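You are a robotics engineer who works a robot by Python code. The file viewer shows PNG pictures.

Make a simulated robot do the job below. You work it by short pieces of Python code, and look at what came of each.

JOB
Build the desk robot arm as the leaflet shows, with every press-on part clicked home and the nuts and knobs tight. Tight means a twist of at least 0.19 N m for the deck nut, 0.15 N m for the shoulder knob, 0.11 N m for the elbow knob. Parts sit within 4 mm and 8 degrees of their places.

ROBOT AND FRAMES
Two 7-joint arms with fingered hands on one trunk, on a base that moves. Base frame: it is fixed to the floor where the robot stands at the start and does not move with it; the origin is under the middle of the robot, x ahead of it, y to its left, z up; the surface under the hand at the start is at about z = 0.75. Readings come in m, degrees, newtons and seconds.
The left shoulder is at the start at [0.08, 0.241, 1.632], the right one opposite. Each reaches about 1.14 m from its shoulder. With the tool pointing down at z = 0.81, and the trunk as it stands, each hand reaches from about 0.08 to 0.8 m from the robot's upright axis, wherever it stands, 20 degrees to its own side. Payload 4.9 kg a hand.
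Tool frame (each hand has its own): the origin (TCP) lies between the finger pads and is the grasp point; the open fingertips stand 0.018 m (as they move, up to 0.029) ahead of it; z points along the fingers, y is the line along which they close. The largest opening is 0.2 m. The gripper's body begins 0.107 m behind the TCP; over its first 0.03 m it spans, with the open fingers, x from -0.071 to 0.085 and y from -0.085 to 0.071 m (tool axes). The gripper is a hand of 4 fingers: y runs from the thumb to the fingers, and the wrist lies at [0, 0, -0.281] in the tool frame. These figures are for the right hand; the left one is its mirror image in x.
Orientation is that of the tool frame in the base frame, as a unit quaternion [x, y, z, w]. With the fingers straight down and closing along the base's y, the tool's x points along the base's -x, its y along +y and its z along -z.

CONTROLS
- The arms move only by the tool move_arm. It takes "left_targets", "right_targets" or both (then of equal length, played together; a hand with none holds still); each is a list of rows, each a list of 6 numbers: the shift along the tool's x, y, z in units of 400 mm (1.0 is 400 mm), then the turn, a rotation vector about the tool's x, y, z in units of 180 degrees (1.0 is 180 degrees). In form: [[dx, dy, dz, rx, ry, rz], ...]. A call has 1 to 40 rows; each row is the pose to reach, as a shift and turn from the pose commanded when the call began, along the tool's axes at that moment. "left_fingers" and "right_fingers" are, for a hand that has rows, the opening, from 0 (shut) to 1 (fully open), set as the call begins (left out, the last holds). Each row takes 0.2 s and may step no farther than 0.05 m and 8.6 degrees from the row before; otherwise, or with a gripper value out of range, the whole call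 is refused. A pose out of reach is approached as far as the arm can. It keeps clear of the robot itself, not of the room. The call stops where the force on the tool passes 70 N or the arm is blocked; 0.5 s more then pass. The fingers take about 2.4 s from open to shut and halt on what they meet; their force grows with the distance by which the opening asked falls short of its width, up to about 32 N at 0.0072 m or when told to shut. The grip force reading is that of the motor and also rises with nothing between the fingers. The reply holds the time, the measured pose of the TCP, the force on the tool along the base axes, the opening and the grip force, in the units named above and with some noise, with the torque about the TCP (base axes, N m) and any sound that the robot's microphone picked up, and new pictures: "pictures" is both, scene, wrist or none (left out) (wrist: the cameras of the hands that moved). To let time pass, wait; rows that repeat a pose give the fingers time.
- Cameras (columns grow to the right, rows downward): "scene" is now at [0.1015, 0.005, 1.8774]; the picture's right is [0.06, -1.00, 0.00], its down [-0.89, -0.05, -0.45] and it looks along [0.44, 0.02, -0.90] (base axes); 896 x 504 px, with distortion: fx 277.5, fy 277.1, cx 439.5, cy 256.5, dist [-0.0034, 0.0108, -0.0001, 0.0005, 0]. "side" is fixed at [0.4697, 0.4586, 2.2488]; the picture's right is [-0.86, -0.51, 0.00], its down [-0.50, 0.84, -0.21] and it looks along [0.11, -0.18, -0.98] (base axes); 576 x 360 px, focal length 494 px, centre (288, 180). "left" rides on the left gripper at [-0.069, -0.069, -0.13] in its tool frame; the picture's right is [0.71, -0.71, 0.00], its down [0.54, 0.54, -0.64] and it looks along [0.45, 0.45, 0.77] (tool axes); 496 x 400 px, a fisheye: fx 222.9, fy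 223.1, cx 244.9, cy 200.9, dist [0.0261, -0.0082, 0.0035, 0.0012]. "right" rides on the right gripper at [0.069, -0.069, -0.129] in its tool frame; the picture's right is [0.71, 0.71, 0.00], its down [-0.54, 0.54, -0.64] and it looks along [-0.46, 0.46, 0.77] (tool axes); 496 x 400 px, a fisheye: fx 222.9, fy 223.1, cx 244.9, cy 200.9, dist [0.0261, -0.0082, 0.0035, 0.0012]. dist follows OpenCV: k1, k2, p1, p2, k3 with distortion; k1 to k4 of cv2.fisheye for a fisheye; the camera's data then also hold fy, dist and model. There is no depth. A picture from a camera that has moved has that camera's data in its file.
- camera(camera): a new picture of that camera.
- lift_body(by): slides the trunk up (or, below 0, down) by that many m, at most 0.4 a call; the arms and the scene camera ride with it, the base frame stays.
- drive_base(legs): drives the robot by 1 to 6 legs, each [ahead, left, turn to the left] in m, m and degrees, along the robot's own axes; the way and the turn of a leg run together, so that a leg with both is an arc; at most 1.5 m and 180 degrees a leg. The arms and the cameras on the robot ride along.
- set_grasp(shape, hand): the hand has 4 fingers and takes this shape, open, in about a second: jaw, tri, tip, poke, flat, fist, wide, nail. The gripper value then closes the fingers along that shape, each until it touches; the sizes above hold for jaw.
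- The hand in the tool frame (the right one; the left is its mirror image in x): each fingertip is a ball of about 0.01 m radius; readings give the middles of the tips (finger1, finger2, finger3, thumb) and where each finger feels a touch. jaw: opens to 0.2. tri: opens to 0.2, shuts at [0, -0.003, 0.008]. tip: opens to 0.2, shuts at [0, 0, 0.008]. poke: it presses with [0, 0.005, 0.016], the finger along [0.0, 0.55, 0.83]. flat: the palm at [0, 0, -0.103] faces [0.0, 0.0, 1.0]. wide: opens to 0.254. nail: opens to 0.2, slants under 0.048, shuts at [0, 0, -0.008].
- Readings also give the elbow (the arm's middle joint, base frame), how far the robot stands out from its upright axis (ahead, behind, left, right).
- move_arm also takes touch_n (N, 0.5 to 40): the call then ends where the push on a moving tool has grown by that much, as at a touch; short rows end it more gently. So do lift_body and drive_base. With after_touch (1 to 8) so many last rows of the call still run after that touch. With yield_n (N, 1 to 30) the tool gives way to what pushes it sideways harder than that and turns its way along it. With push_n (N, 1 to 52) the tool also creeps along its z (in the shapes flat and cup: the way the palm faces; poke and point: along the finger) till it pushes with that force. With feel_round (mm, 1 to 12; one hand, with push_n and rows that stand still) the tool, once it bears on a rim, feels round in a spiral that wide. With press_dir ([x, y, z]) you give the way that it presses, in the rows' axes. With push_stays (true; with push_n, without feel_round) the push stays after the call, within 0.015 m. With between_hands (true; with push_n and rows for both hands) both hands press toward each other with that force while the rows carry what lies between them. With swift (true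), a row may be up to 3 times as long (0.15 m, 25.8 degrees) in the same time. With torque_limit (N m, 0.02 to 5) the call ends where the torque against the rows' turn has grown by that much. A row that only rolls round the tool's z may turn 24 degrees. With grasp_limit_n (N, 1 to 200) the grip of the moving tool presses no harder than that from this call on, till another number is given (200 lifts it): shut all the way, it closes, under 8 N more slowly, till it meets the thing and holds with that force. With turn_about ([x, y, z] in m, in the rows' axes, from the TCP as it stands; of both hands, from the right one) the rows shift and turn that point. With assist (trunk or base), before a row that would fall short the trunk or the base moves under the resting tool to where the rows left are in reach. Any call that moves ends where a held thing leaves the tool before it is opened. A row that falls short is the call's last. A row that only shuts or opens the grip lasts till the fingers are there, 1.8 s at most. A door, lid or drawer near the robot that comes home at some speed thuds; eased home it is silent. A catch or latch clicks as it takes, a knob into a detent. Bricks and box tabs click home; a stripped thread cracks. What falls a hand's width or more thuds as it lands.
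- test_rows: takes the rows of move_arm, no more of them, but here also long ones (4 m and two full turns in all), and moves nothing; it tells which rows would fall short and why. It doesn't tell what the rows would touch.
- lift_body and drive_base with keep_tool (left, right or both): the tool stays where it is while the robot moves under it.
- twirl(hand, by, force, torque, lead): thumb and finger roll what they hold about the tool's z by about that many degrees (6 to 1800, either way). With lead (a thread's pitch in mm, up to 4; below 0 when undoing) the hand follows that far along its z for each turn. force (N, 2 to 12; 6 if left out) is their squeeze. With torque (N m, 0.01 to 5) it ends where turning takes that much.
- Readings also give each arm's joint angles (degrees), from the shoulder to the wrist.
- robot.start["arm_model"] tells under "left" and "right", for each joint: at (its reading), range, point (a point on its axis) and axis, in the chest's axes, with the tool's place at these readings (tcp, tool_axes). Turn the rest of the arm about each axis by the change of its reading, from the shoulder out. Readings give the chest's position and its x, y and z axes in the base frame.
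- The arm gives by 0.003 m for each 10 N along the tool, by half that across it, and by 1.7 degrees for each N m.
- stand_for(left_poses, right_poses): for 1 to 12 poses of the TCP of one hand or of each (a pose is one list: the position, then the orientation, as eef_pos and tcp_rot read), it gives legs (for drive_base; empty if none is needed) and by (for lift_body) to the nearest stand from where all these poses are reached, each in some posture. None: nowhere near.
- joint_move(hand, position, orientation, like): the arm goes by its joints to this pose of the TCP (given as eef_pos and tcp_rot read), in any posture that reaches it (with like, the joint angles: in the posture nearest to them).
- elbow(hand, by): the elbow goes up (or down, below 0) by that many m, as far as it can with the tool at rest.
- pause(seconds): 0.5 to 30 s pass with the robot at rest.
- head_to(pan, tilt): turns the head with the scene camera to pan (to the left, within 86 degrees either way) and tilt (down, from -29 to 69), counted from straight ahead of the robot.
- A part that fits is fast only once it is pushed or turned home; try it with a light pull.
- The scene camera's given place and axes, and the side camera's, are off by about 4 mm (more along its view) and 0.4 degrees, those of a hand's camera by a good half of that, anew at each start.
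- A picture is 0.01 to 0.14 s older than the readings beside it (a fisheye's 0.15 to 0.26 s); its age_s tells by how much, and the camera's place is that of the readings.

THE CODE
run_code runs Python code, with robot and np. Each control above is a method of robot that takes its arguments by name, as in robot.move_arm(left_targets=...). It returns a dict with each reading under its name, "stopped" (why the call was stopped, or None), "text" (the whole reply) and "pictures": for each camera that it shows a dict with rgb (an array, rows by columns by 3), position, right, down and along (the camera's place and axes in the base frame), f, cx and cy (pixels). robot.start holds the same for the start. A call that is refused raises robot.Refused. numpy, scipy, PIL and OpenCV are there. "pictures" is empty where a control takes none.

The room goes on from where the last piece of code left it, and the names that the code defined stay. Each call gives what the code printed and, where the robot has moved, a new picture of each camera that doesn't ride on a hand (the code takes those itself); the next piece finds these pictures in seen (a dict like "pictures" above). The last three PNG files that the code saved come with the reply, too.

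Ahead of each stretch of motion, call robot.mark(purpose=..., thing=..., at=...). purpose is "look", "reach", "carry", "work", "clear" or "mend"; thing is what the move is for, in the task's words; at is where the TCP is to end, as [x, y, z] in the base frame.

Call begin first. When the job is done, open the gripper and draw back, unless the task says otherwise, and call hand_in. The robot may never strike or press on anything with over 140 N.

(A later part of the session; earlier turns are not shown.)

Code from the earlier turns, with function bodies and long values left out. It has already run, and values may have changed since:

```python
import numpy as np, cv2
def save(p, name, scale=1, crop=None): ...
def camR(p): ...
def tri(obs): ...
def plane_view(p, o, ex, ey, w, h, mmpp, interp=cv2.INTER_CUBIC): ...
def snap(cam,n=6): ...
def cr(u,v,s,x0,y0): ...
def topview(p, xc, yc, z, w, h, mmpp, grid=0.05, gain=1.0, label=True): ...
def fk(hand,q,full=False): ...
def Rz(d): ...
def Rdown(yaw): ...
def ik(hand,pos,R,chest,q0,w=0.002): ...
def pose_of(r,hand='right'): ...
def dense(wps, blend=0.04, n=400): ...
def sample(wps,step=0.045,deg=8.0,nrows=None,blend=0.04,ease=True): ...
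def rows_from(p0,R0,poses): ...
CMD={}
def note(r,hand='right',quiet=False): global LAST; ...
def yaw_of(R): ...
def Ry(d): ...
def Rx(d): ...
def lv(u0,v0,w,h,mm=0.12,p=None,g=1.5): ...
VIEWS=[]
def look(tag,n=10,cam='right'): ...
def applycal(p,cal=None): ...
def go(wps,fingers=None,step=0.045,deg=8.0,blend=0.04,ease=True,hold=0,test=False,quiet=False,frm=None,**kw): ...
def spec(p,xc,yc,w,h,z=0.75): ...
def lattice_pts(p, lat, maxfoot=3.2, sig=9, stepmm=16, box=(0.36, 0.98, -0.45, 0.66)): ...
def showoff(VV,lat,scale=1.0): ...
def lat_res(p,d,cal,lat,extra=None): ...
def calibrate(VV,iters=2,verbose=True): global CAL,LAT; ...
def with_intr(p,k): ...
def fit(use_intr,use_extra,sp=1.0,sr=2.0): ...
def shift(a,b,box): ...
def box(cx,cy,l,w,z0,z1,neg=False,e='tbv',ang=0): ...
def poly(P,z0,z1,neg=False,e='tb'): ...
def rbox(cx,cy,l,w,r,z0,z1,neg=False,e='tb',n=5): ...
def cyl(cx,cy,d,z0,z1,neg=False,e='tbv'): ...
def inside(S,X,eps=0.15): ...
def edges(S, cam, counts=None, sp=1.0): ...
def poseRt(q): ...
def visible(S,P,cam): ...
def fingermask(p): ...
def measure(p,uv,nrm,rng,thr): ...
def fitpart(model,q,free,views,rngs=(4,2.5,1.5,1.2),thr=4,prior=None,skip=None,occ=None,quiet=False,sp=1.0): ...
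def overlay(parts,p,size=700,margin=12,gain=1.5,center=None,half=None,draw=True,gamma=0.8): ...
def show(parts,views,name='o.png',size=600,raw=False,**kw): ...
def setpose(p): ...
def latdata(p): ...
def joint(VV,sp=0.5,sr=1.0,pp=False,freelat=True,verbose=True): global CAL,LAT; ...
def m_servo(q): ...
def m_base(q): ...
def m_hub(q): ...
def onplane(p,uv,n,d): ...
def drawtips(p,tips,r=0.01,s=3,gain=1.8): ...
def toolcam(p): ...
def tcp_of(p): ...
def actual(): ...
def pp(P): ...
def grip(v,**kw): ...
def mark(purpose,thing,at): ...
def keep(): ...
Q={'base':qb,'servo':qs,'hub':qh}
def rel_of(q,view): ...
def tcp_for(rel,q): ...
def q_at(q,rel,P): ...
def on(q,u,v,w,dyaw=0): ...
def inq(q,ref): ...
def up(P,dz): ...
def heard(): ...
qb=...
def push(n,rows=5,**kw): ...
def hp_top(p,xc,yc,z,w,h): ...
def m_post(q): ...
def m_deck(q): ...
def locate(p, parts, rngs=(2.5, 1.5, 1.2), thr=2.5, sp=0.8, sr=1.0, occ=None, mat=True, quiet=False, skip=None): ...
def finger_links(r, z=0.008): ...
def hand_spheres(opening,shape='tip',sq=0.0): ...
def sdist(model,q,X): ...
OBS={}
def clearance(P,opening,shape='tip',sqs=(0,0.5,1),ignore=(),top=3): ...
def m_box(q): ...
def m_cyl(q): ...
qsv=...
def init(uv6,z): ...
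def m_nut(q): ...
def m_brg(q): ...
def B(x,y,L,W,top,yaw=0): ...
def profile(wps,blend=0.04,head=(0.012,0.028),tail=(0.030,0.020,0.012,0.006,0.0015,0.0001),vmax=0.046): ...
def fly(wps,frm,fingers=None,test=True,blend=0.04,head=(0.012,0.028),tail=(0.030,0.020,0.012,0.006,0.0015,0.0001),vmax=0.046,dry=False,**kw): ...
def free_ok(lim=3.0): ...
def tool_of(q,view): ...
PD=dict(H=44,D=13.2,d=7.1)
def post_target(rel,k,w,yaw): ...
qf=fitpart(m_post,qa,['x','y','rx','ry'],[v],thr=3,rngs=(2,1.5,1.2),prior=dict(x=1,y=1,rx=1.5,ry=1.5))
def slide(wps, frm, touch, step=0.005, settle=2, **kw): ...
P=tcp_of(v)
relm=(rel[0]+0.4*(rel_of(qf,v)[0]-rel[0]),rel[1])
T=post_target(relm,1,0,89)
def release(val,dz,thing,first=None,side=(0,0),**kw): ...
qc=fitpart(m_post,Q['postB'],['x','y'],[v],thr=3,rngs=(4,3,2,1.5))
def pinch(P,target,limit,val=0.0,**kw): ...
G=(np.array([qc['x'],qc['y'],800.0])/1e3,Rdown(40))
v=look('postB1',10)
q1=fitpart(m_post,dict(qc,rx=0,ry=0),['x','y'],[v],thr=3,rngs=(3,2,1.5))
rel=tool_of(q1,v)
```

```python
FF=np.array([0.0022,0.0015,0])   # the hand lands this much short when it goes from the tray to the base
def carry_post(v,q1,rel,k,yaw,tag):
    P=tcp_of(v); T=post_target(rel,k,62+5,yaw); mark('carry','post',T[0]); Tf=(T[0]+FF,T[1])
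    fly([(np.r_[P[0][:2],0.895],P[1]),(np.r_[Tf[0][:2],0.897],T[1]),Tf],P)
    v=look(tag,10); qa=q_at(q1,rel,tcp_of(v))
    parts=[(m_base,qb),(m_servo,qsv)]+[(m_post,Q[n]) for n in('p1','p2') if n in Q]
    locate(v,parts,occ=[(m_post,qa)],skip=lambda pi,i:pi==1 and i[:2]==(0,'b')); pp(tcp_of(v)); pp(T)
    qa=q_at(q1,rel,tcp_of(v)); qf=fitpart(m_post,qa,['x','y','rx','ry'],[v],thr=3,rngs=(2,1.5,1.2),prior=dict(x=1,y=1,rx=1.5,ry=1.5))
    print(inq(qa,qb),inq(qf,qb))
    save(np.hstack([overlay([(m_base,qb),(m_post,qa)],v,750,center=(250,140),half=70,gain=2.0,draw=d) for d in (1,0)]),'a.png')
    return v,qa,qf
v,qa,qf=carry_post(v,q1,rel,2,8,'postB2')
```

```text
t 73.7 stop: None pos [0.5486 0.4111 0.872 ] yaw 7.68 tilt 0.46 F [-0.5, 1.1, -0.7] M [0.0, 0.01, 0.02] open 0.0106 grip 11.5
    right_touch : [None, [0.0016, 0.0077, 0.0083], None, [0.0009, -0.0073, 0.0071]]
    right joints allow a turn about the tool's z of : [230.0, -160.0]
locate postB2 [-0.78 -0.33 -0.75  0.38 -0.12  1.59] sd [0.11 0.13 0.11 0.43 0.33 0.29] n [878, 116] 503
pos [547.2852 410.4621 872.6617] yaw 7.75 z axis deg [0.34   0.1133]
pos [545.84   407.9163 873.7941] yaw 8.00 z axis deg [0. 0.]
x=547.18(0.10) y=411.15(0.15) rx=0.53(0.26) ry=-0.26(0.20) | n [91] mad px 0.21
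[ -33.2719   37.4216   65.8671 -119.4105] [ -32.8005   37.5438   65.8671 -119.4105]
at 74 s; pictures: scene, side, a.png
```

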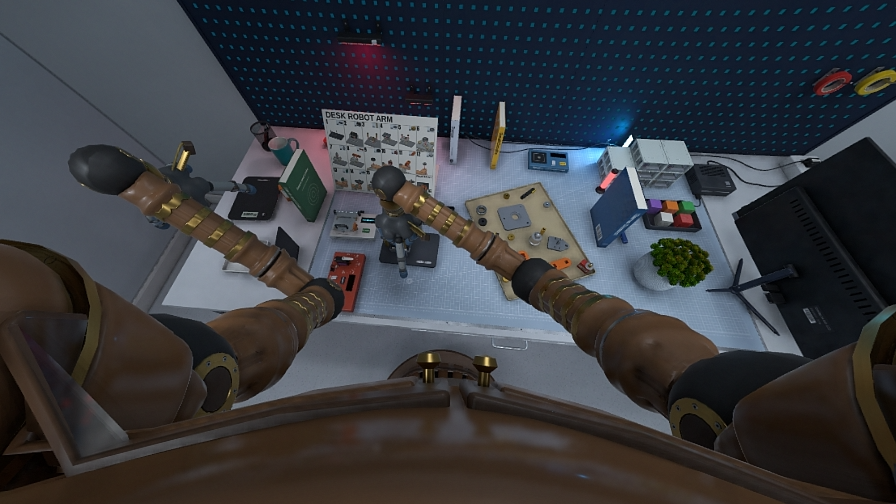

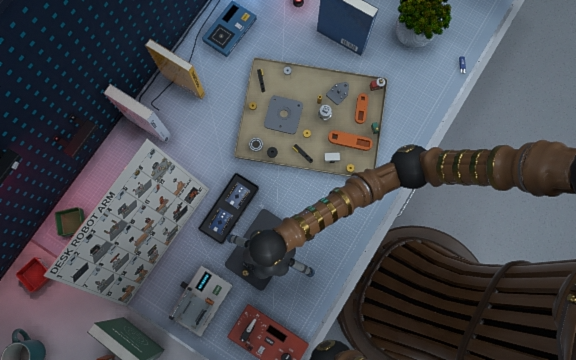

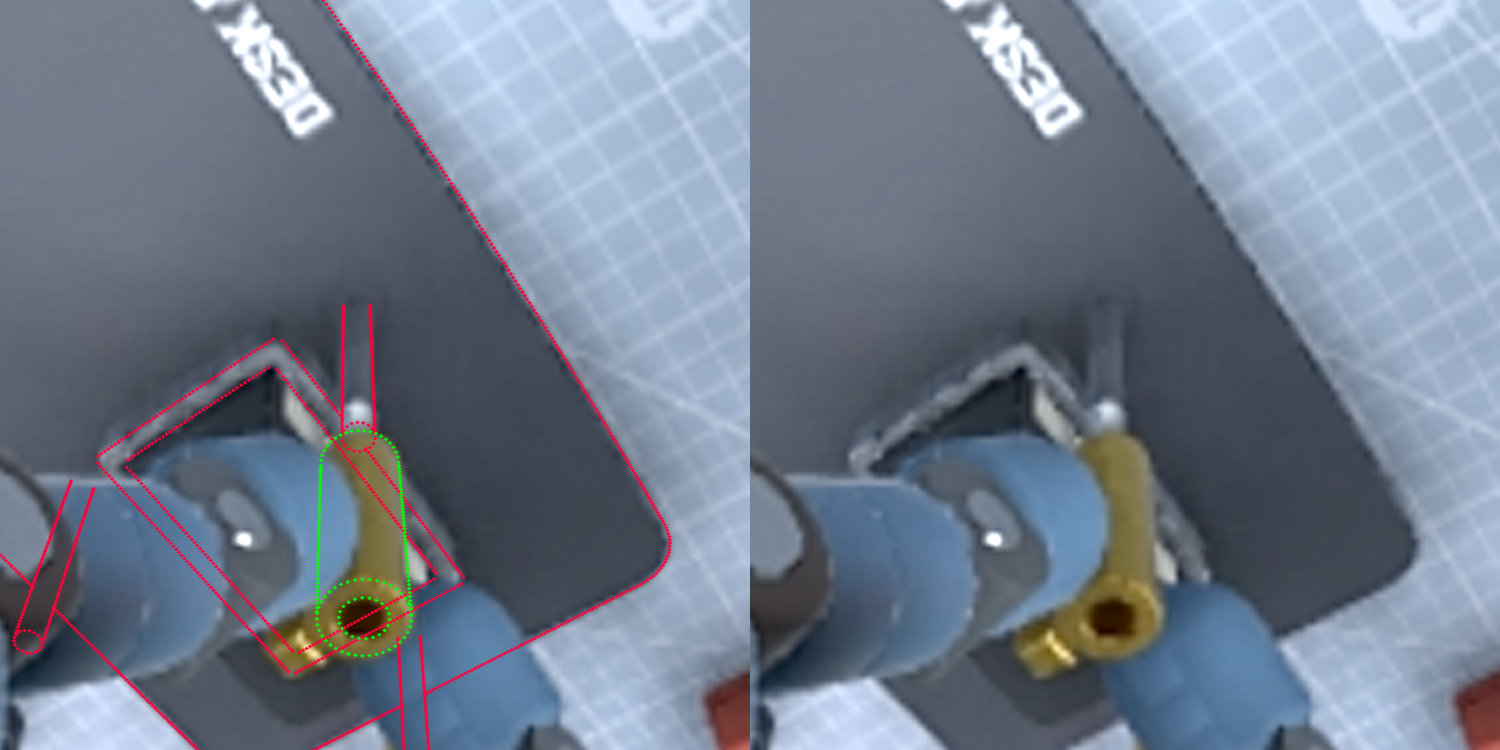

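```python
FF=np.zeros(3)
P=tcp_of(v); relm=(rel[0]+0.4*(rel_of(qf,v)[0]-rel[0]),rel[1])
T=post_target(relm,2,0,8); pp(T)
mark('carry','post',T[0])
slide([up(T,0.0650),up(T,-0.0005)],P,3.5); pp(actual())
```

```text
pos [545.8795 407.7256 806.7943] yaw 8.00 z axis deg [0. 0.]
t 78.0 stop: None pos [0.5475 0.4076 0.8068] yaw 7.91 tilt 0.23 F [-0.6, 0.3, 1.5] M [0.04, 0.02, 0.02] open 0.0107 grip 11.9
    right_touch : [None, [0.0008, 0.0068, 0.0078], None, [0.0007, -0.0075, 0.0075]]
    right joints allow a turn about the tool's z of : [230.0, -160.0]
pos [546.9761 408.2642 805.2159] yaw 7.74 z axis deg [-0.2784  0.1487]
at 78 s; pictures: scene, side
```

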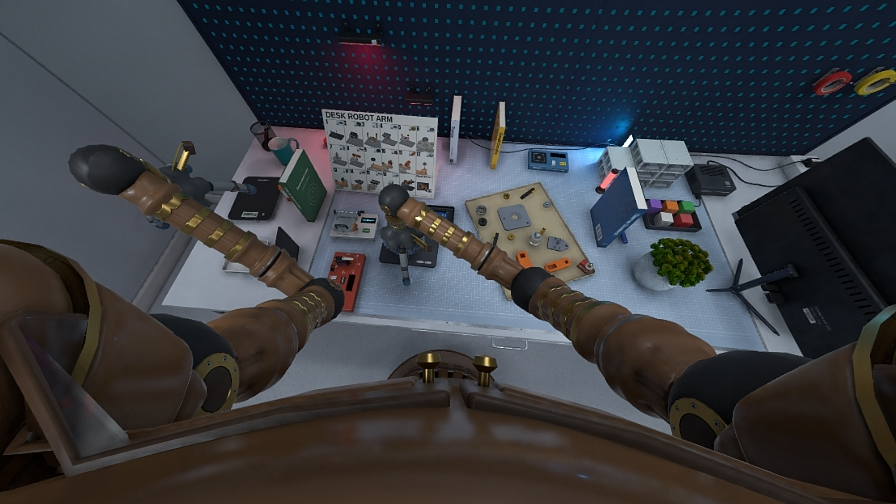

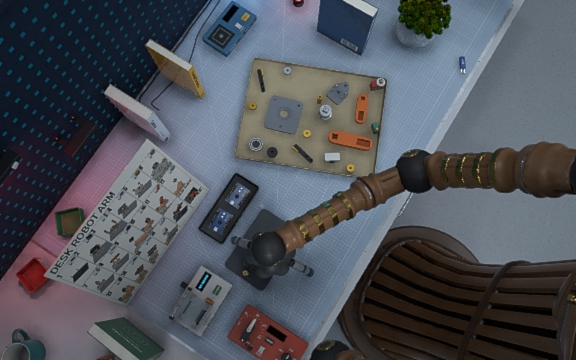

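```python
release(0.22,0.08,'post'); free_ok()
Q['p2']=dict(PD,**on(qb,-36,39,0)); OBS['p2']=(m_post,Q['p2'])
v=look('p2done',6); v['static']=False; locate(v,[(m_base,qb),(m_post,Q['p1']),(m_post,Q['p2'])],occ=[(m_servo,qsv)])
show([(m_base,qb),(m_post,Q['p2'])],[v],'a.png',600,raw=True,center=(250,140),half=70,gain=2)
qc=Q['postA']
for yw in(-70,-55,-40,-25,-10):
    G=(np.array([qc['x'],qc['y'],800.3])/1e3,Rdown(yw)); print(yw,clearance(G,0.044,sqs=(0,)),clearance(G,0.012,sqs=(0.4,),ignore=['postA']))
for yw in(-30,-20,-10): print(3,yw,clearance(post_target(rel,3,0,yw),0.01,sqs=(0,.4),ignore=['base']),clearance(post_target(rel,3,0,yw),0.04,sqs=(0,)))
```

```text
t 80.7 stop: None pos [0.5466 0.4084 0.8861] yaw 7.80 tilt 0.23 F [-0.4, 0.1, 0.5] M [0.02, 0.03, 0.0] open 0.0445 grip 0.2
    right joints allow a turn about the tool's z of : [230.0, -160.0]
locate p2done [-0.5   0.09 -0.69 -1.67  2.13  0.61] sd [0.11 0.14 0.1  0.43 0.33 0.26] n [867, 92, 155] 620
-70 [('gplate', (9.0, 4)), ('hub', (14.3, 4)), ('postA', (14.9, 2))] [('gplate', (12.1, 4)), ('hub', (13.2, 4)), ('nutA', (28.8, 1))]
-55 [('gplate', (6.9, 4)), ('postA', (14.9, 2)), ('hub', (22.8, 4))] [('gplate', (9.9, 4)), ('hub', (18.4, 4)), ('long', (23.4, 1))]
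-40 [('gplate', (6.8, 4)), ('postA', (14.9, 4)), ('deck', (26.9, 2))] [('gplate', (8.4, 4)), ('long', (21.3, 1)), ('hub', (22.7, 2))]
-25 [('gplate', (6.8, 4)), ('postA', (14.9, 4)), ('hub', (22.1, 2))] [('gplate', (7.9, 4)), ('hub', (18.0, 2)), ('long', (21.3, 1))]
-10 [('gplate', (7.3, 4)), ('hub', (13.6, 2)), ('postA', (14.9, 2))] [('gplate', (8.6, 4)), ('hub', (12.7, 2)), ('knobE', (27.4, 3))]
3 -30 [('servo', (5.3, 4)), ('boards', (25.8, 3)), ('p2', (50.1, 1))] [('servo', (14.3, 4)), ('base', (16.5, 2)), ('boards', (35.3, 3))]
3 -20 [('servo', (8.1, 4)), ('boards', (25.8, 3)), ('p2', (40.9, 1))] [('base', (16.6, 2)), ('servo', (16.7, 2)), ('boards', (35.3, 3))]
3 -10 [('servo', (9.5, 2)), ('boards', (25.8, 3)), ('p2', (35.2, 1))] [('servo', (11.2, 2)), ('base', (16.6, 2)), ('boards', (35.3, 3))]
at 81 s; pictures: scene, side, a.png
```

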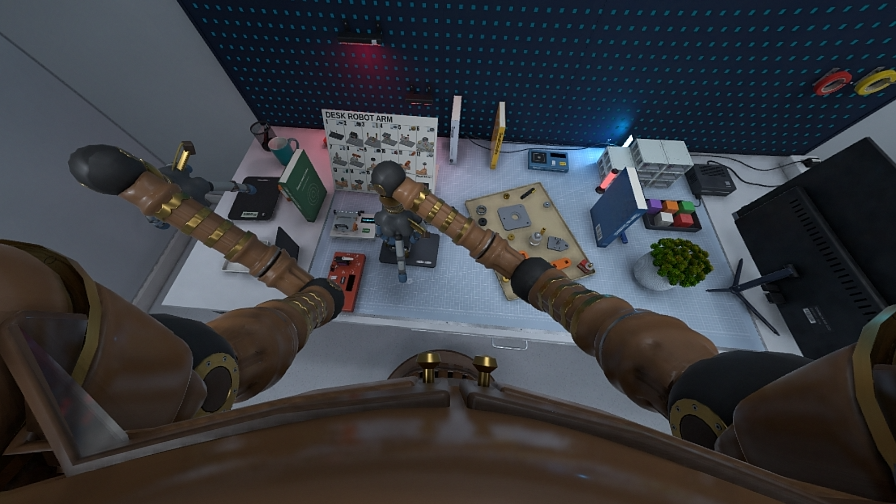

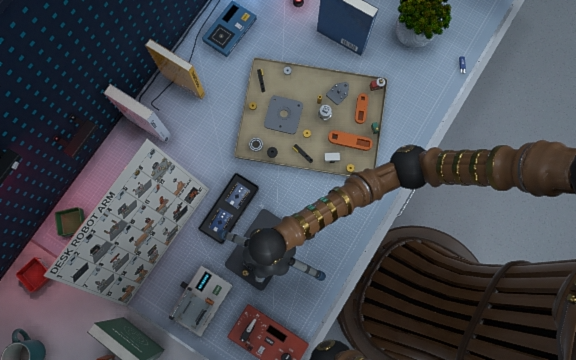

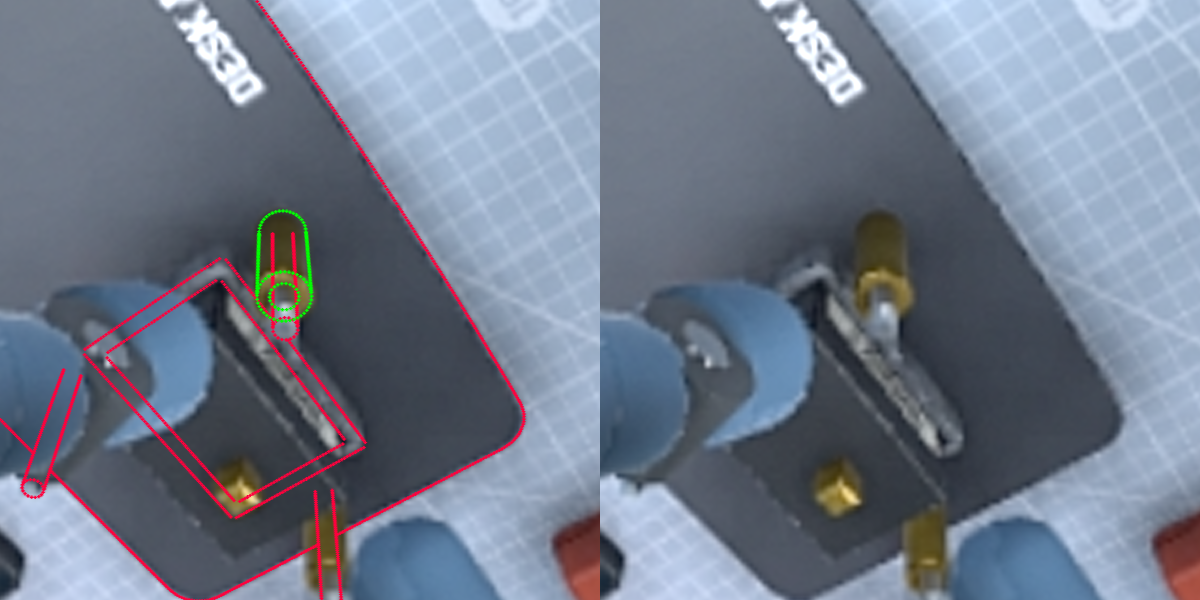

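```python
G=(np.array([qc['x'],qc['y'],800.5])/1e3,Rdown(-35))
mark('reach','post',G[0])
fly([up(G,0.092),G],tcp_of(v)); free_ok()
v=look('postA0',10); locate(v,[(m_deck,Q['deck']),(m_hub,Q['hub'])]); pp(tcp_of(v)); pp(G)
qc=fitpart(m_post,dict(Q['postA'],**PD),['x','y'],[v],thr=3,rngs=(4,3,2,1.5)); rel=tool_of(qc,v)
save(v['rgb']*1.3,'r.png',2.5)
assert np.hypot(*rel[0][:2])<0.005
G=(np.array([qc['x'],qc['y'],800.0])/1e3,Rdown(-35))
pinch(tcp_of(v),G,12)
v=look('postA1',10); locate(v,[(m_deck,Q['deck']),(m_hub,Q['hub'])]); pp(tcp_of(v))
q1=fitpart(m_post,dict(qc,rx=0,ry=0),['x','y'],[v],thr=3,rngs=(3,2,1.5)); rel=tool_of(q1,v)
show([(m_post,q1)],[v],'b.png',500,raw=True,margin=25)
```

```text
t 85.0 stop: None pos [ 0.6751 -0.0912  0.8033] yaw -34.55 tilt 0.36 F [-0.4, 0.5, -0.5] M [-0.01, 0.04, -0.01] open 0.0445 grip 0.1
    right joints allow a turn about the tool's z of : [240.0, -150.0]
locate postA0 [-0.63  0.2  -0.07  0.69 -1.64 -0.02] sd [0.11 0.1  0.1  0.59 0.34 0.23] n [656, 521] 145
pos [675.6667 -91.054  802.8889] yaw -34.69 z axis deg [ 0.0411 -0.3685]
pos [671.788  -90.0112 800.5   ] yaw -35.00 z axis deg [0. 0.]
x=671.53(0.06) y=-89.62(0.04) | n [168] mad px 0.16
in hand mm [ 4.4251 -0.9422 48.8757] axis [-0.2435 -0.2796] yaw rel 34.69
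t 85.9 stop: None pos [ 0.6722 -0.0899  0.7997] yaw -35.02 tilt 0.11 F [-0.6, -0.2, -0.5] M [-0.02, -0.02, 0.02] open 0.027 grip 0.0
    right joints allow a turn about the tool's z of : [240.0, -150.0]
t 86.6 stop: None pos [ 0.6721 -0.0898  0.8002] yaw -35.02 tilt 0.11 F [0.1, -0.2, 1.0] M [0.0, 0.02, 0.01] open 0.0068 grip 7.4
    left_mean force : [-0.13, 0.09, -0.43]
    right_mean force : [-0.07, 0.12, 0.39]
    right_touch : [None, [0.0004, 0.0081, 0.0088], None, [-0.0009, -0.0069, 0.0086]]
    right joints allow a turn about the tool's z of : [240.0, -150.0]
   tips [[0.1459, 0.0002, -0.013], [-0.0003, 0.0152, 0.0094], [-0.1466, 0.0009, -0.0134], [-0.0007, -0.0146, 0.009]]
   tips [[0.1459, 0.0002, -0.013], [-0.0003, 0.0152, 0.0094], [-0.1466, 0.0009, -0.0134], [-0.0007, -0.0146, 0.009]]
locate postA1 [-0.03  0.86 -0.03 -0.22 -1.19  0.9 ] sd [0.1  0.1  0.1  0.59 0.34 0.24] n [646, 527] 148
pos [671.3543 -89.073  800.169 ] yaw -35.19 z axis deg [-0.0744  0.0936]
x=671.37(0.08) y=-90.05(0.07) | n [103] mad px 0.23
in hand mm [-0.6651 -0.8134 46.1673] axis [0.1147 0.0336] yaw rel 35.19
at 87 s; pictures: scene, side, r.png, b.png
```

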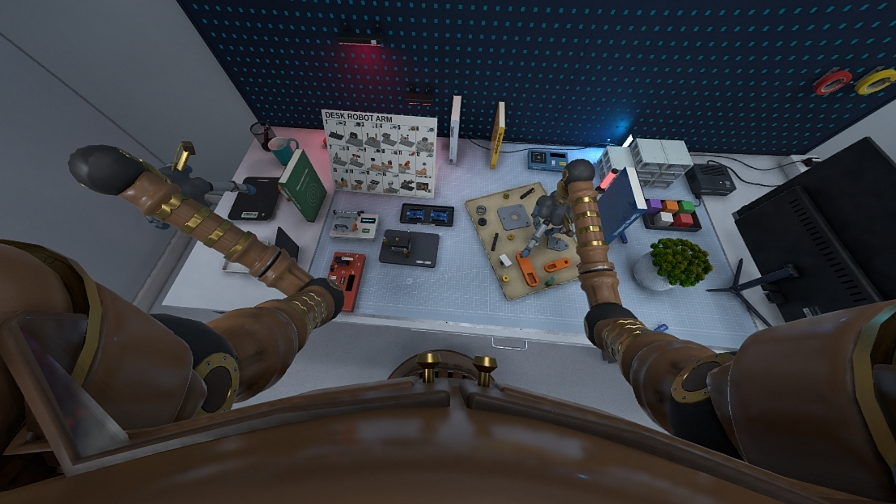

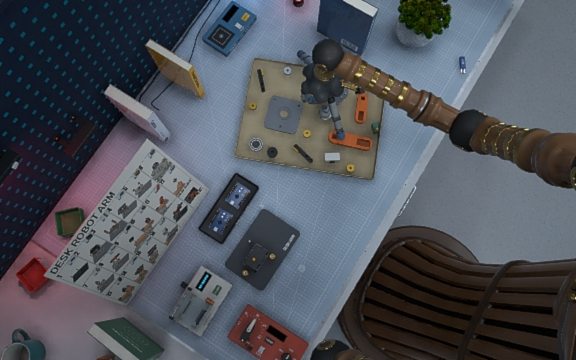

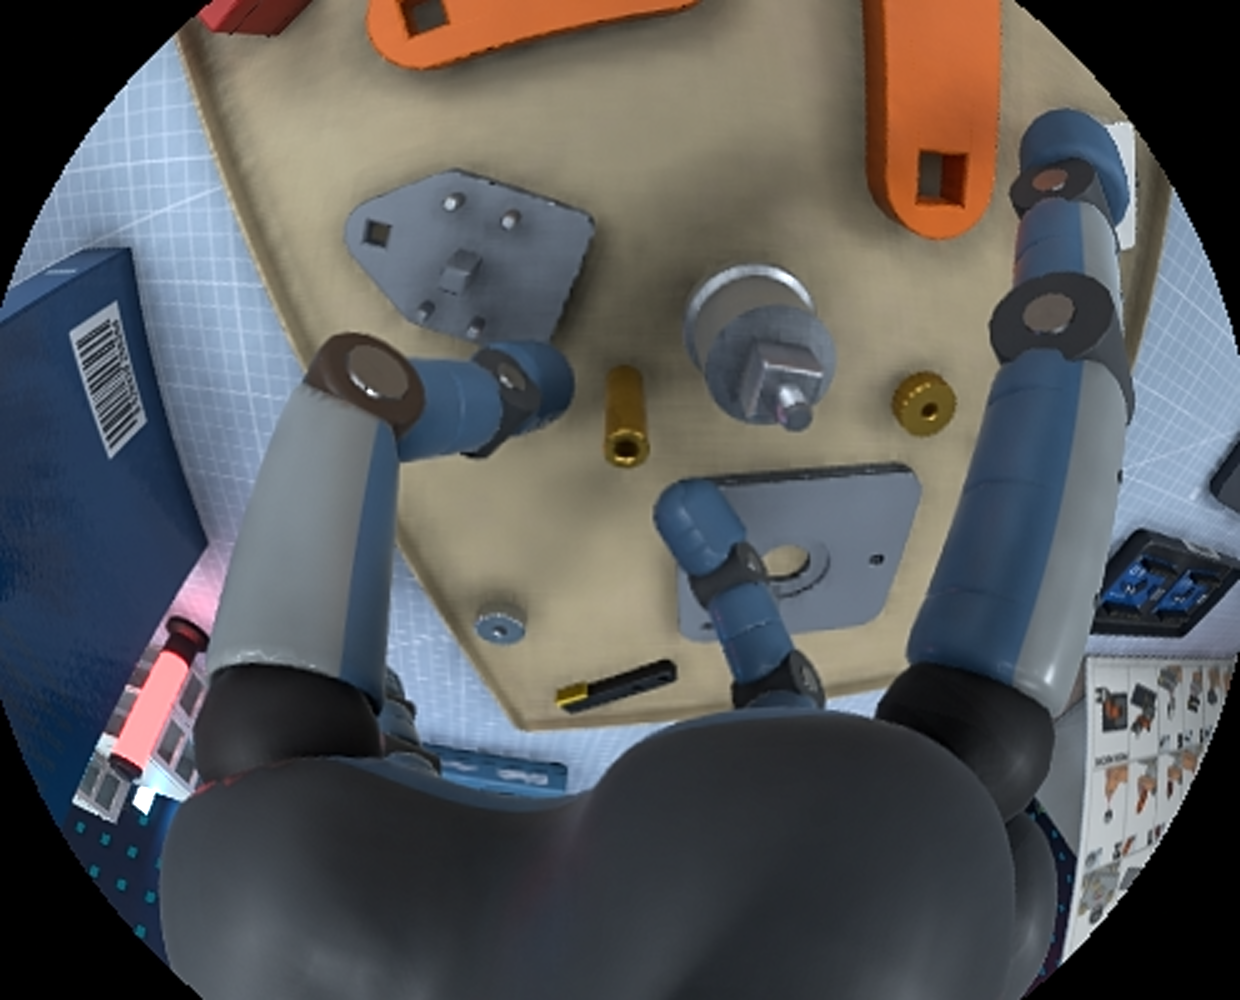

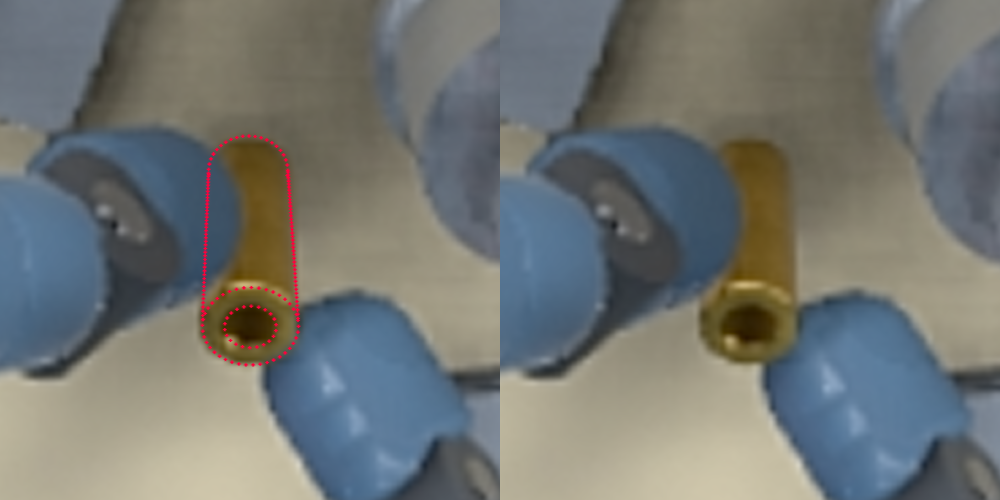

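```python
OBS.pop('postA')
v,qa,qf=carry_post(v,q1,rel,3,-17,'postA2'); print(LAST['right_fingertips']); tool_of(qf,v)
save(np.hstack([overlay([(m_post,qa)],v,600,margin=10,gain=2.0),overlay([(m_post,qf)],v,600,margin=10,gain=2.0)]),'b.png')
```

```text
t 90.9 stop: None pos [0.6218 0.4046 0.8737] yaw -17.02 tilt 0.16 F [-0.2, 0.8, 0.0] M [0.04, -0.04, -0.02] open 0.0105 grip 6.0
    right_touch : [None, [-0.0009, 0.0075, 0.007], None, [-0.001, -0.0073, 0.0081]]
    right joints allow a turn about the tool's z of : [210.0, -170.0]
locate postA2 [ 0.63 -1.72  1.52  1.22  2.06 -0.66] sd [0.11 0.16 0.09 0.53 0.36 0.29] n [1066, 340, 124, 152] 361
pos [620.5782 404.2375 873.2864] yaw -16.91 z axis deg [0.1111 0.1181]
pos [623.0441 404.8121 873.2977] yaw -17.00 z axis deg [0. 0.]
x=622.50(0.14) y=402.34(0.16) rx=-1.21(0.28) ry=-1.12(0.23) | n [82] mad px 0.18
[-36.6056 -36.6544  66.9877 -68.6411] [-37.5453 -38.1438  66.9877 -68.6411]
[[0.12, 0.0005, 0.0034], [-0.0011, 0.0143, 0.0079], [-0.1186, -0.0004, 0.0059], [0.0001, -0.0148, 0.0073]]
in hand mm [-2.336  -1.3699 46.168 ] axis [1.353  0.9786] yaw rel 35.19
at 91 s; pictures: scene, side, a.png, b.png
```

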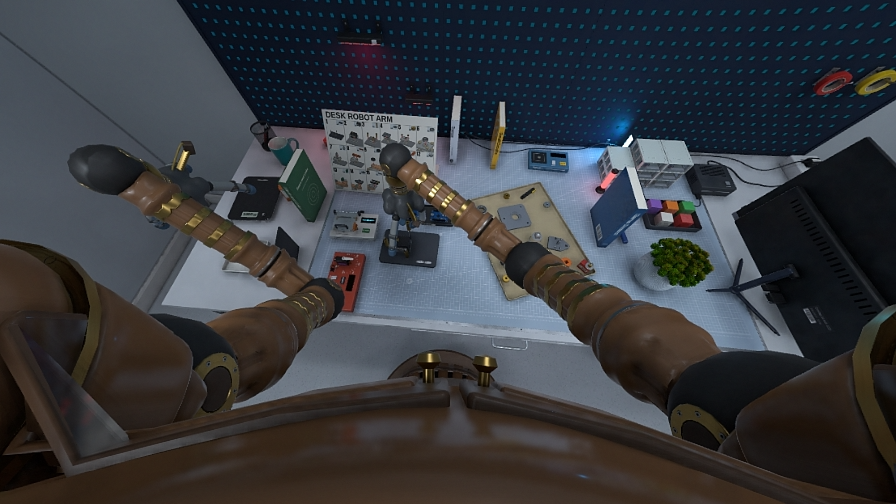

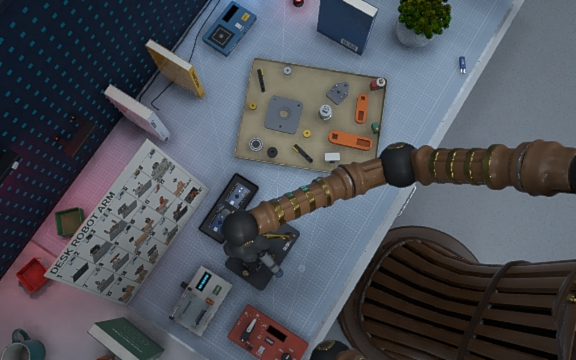

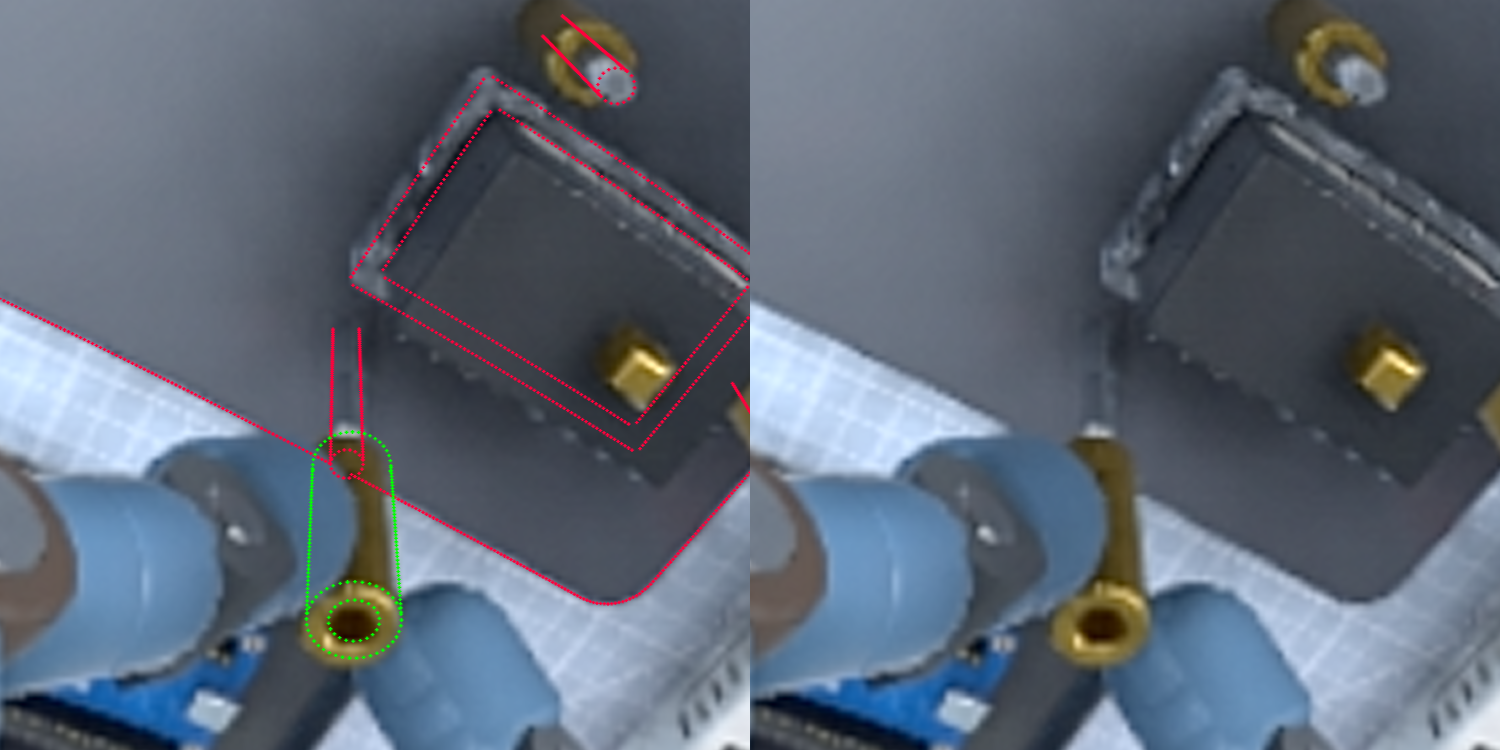

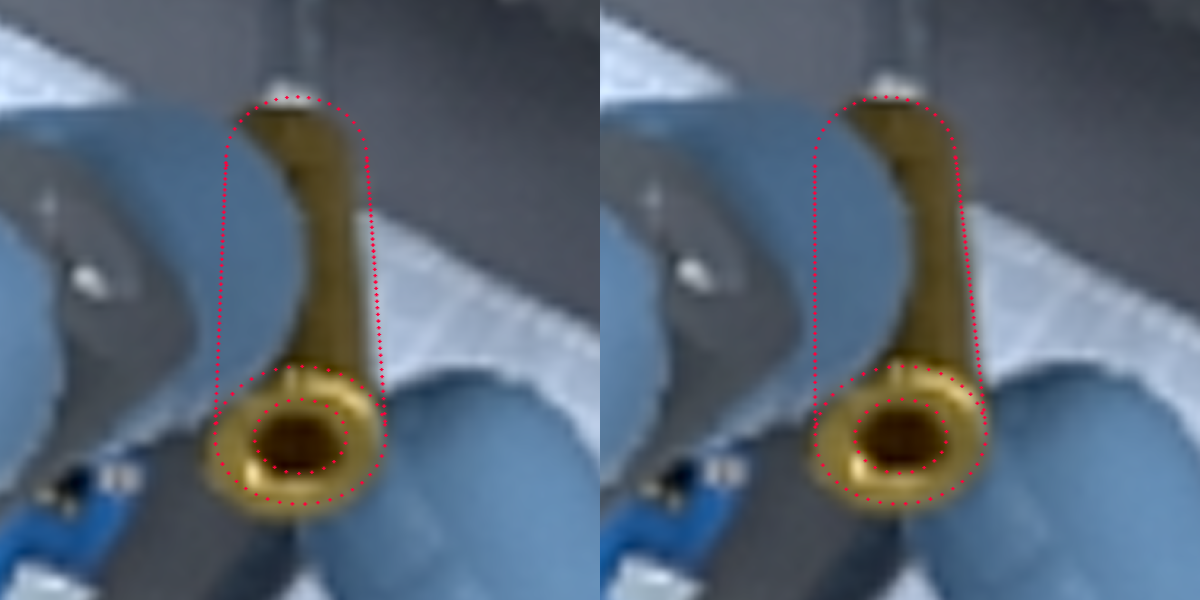

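```python
V={x['tag']:x for x in VIEWS}
fr=[robot.camera(camera='right')['pictures']['right'] for _ in range(6)]
print([round(float(np.abs(f_['rgb'].astype(float)/f_['rgb'].mean()-fr[-1]['rgb']/fr[-1]['rgb'].mean())[:280].mean()),3) for f_ in fr])
v2=look('postA3',10); v2['extra']=v['extra']+np.r_[v['position0']-v2['position0'],0,0,0]; setpose(v2); print(v['position0'],v2['position0'])
qz=q_at(q1,(np.array([0,0,rel[0][2]]),rel[1]),tcp_of(v2))
ims=[overlay([(m_post,q_at(q1,(np.array([0,0,rel[0][2]]),rel[1]),tcp_of(w)))],w,500,margin=10,gain=2.0) for w in (V['postB2'],V['postA1'],v2)]
save(np.hstack(ims),'b.png'); save(np.hstack([v['rgb'],v2['rgb']])*1.4,'r.png',1.6)
```

```text
[0.013, 0.014, 0.014, 0.014, 0.014, 0.0]
[0.533  0.3594 1.0008] [0.533  0.3594 1.0008]
at 91 s; pictures: b.png, r.png
```

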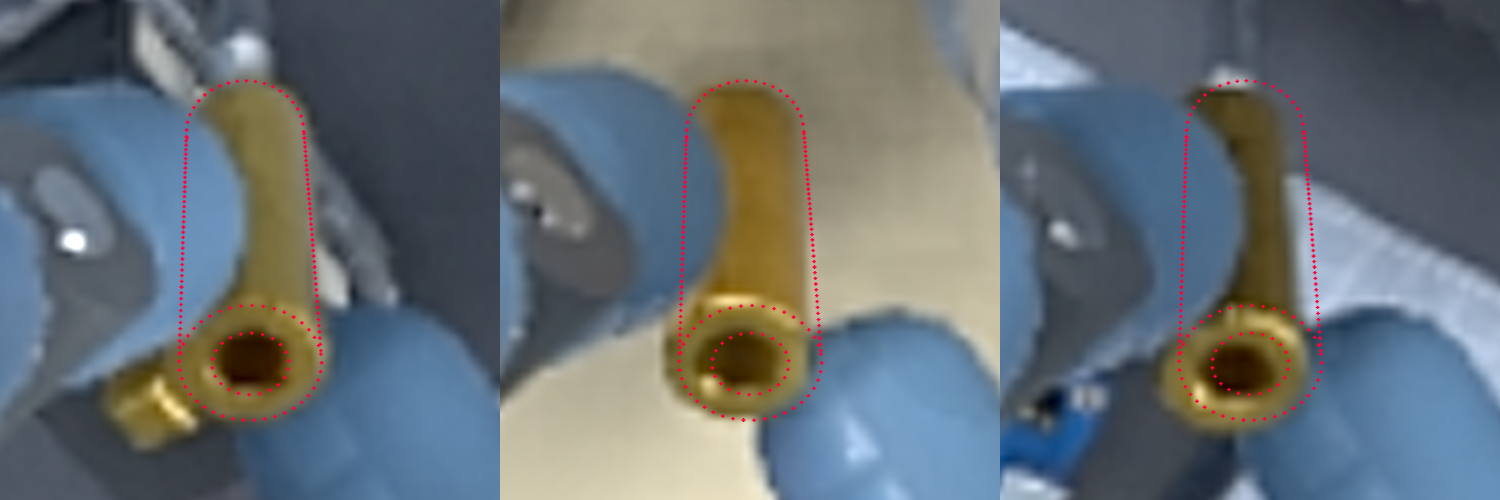

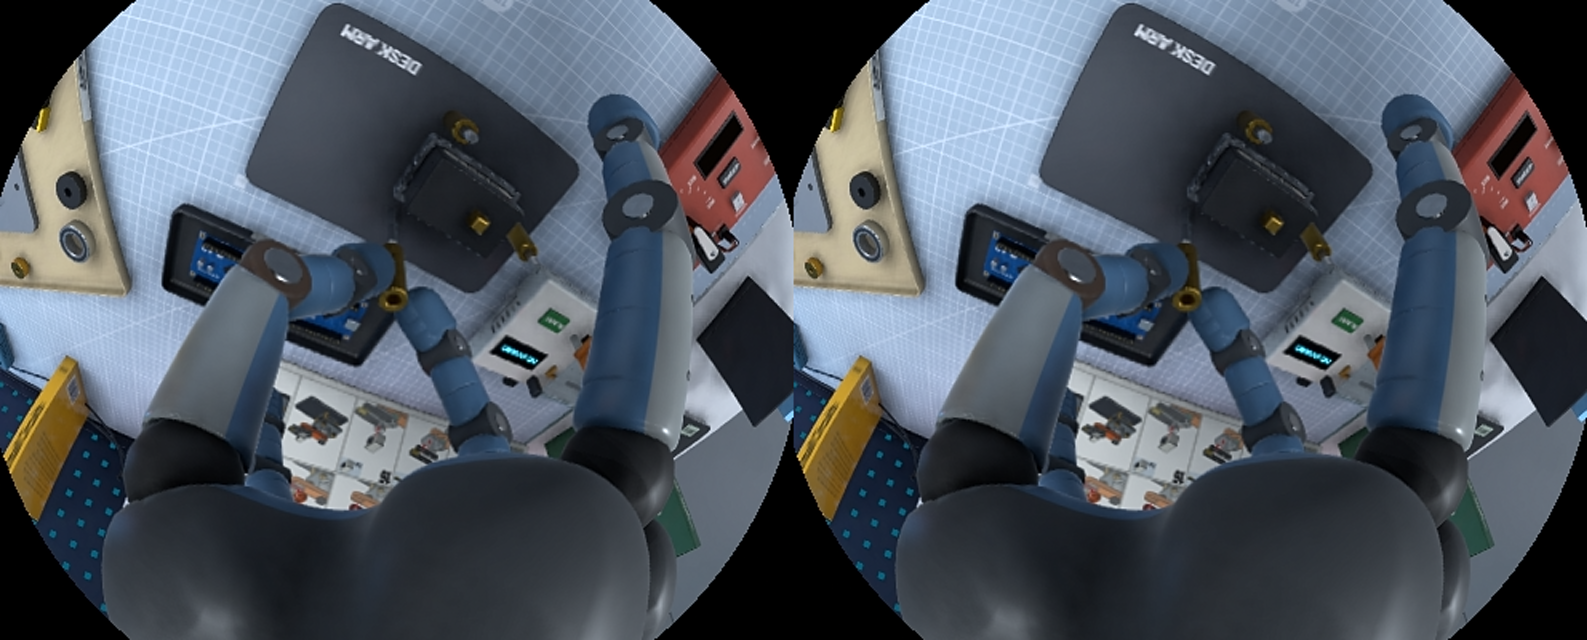

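```python
P=tcp_of(v); relm=(np.array([-0.0015,-0.0005,rel[0][2]]),rel[1])
T=post_target(relm,3,0,-17); pp(T)
mark('carry','post',T[0])
slide([up(T,0.0655),up(T,-0.0005)],P,3.5); pp(actual()); print(LAST['right_fingertips'])
```

```text
pos [622.154  404.7565 806.2977] yaw -17.00 z axis deg [0. 0.]
t 94.9 stop: stopped in row 16 (right hand): the force on the tool changed by as much as was asked; the commanded pose now lies on the row's line, as far along as the tool got pos [0.6233 0.4054 0.8073] yaw -16.91 tilt 0.00 F [-0.4, 2.2, 0.9] M [0.0, 0.0, 0.0] open 0.0115 grip 6.9
    right_touch : [None, [-0.0013, 0.0069, 0.0074], None, [-0.0009, -0.0064, 0.0067]]
    right joints allow a turn about the tool's z of : [210.0, -170.0]
    stopped in row 16 (right hand) : the force on the tool changed by as much as was asked; the commanded pose now lies on the row's line, as far along as the tool got
pos [622.0114 404.1948 807.0374] yaw -16.90 z axis deg [ 0.048  -0.0437]
[[0.1163, 0.0006, 0.0064], [-0.0011, 0.0143, 0.0079], [-0.1176, -0.0002, 0.0063], [-0.0003, -0.0142, 0.0063]]
at 95 s; pictures: scene, side
```

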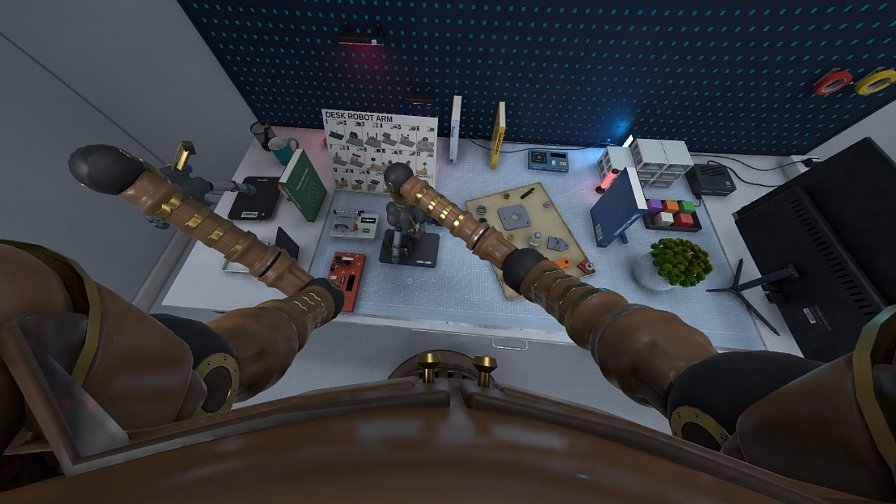

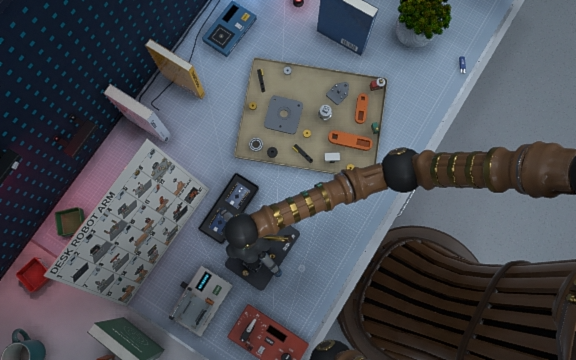

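```python
release(0.25,0.08,'post'); free_ok()
Q['p3']=dict(PD,**on(qb,-36,-39,0)); OBS['p3']=(m_post,Q['p3'])
qd=Q['deck']; c=on(qd,qd['bx'],0,0); G=(np.array([c['x'],c['y'],754+18.5])/1e3,Rdown(qd['yaw']-90))
print(clearance(G,0.126,'jaw',sqs=(0,),top=5))
mark('reach','deck',up(G,0.022)[0])
note(robot.set_grasp(shape='jaw',hand='right'))
v=look('p3done',10); locate(v,[(m_base,qb),(m_post,Q['p1']),(m_post,Q['p2']),(m_post,Q['p3'])],occ=[(m_servo,qsv)])
show([(m_base,qb),(m_post,Q['p3'])],[v],'a.png',600,raw=True,center=(275,140),half=70,gain=2)
fly([up(G,0.11),up(G,0.024)],tcp_of(v),fingers=0.63); free_ok(); print(LAST['right_fingertips'])
v=look('deck0',10); locate(v,[(m_deck,qd),(m_hub,Q['hub'])]); pp(tcp_of(v)); pp(G)
save(v['rgb']*1.3,'r.png',2.5)
```

```text
t 97.9 stop: None pos [0.6219 0.4054 0.8877] yaw -17.02 tilt 0.11 F [1.0, -0.1, -0.9] M [0.0, 0.0, 0.01] open 0.0504 grip 0.1
    right joints allow a turn about the tool's z of : [210.0, -170.0]
[('nutB', (4.3, 3)), ('deck', (7.2, 4)), ('hub', (19.9, 1)), ('nutA', (22.3, 1)), ('knobS', (26.4, 2))]
t 98.8 stop: None pos [0.622  0.4054 0.8877] yaw -17.02 tilt 0.11 F [1.1, 0.3, 0.4] M [-0.02, -0.02, 0.03] open 0.1914 grip 0.0
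locate p3done [-0.76 -0.25 -0.78 -1.61  1.18 -0.35] sd [0.14 0.16 0.09 0.41 0.5  0.33] n [1088, 129, 141, 157] 332
t 102.3 stop: None pos [0.747  0.005  0.7968] yaw 16.33 tilt 0.23 F [-0.8, 0.5, -0.5] M [0.01, 0.01, 0.0] open 0.1262 grip 0.0
    right joints allow a turn about the tool's z of : [280.0, -100.0]
[[0.0731, 0.0001, 0.008], [-0.0001, 0.0734, 0.0075], [-0.0725, -0.0003, 0.008], [-0.0001, -0.0733, 0.0078]]
locate deck0 [-1.17  0.51  1.85  1.12  0.23  1.19] sd [0.12 0.06 0.1  0.39 0.47 0.37] n [988, 526] 120
pos [746.7422   5.0423 796.7017] yaw 16.32 z axis deg [ 0.0179 -0.1775]
pos [746.9071   6.0887 772.5   ] yaw 16.34 z axis deg [0. 0.]
at 102 s; pictures: scene, side, a.png, r.png
```

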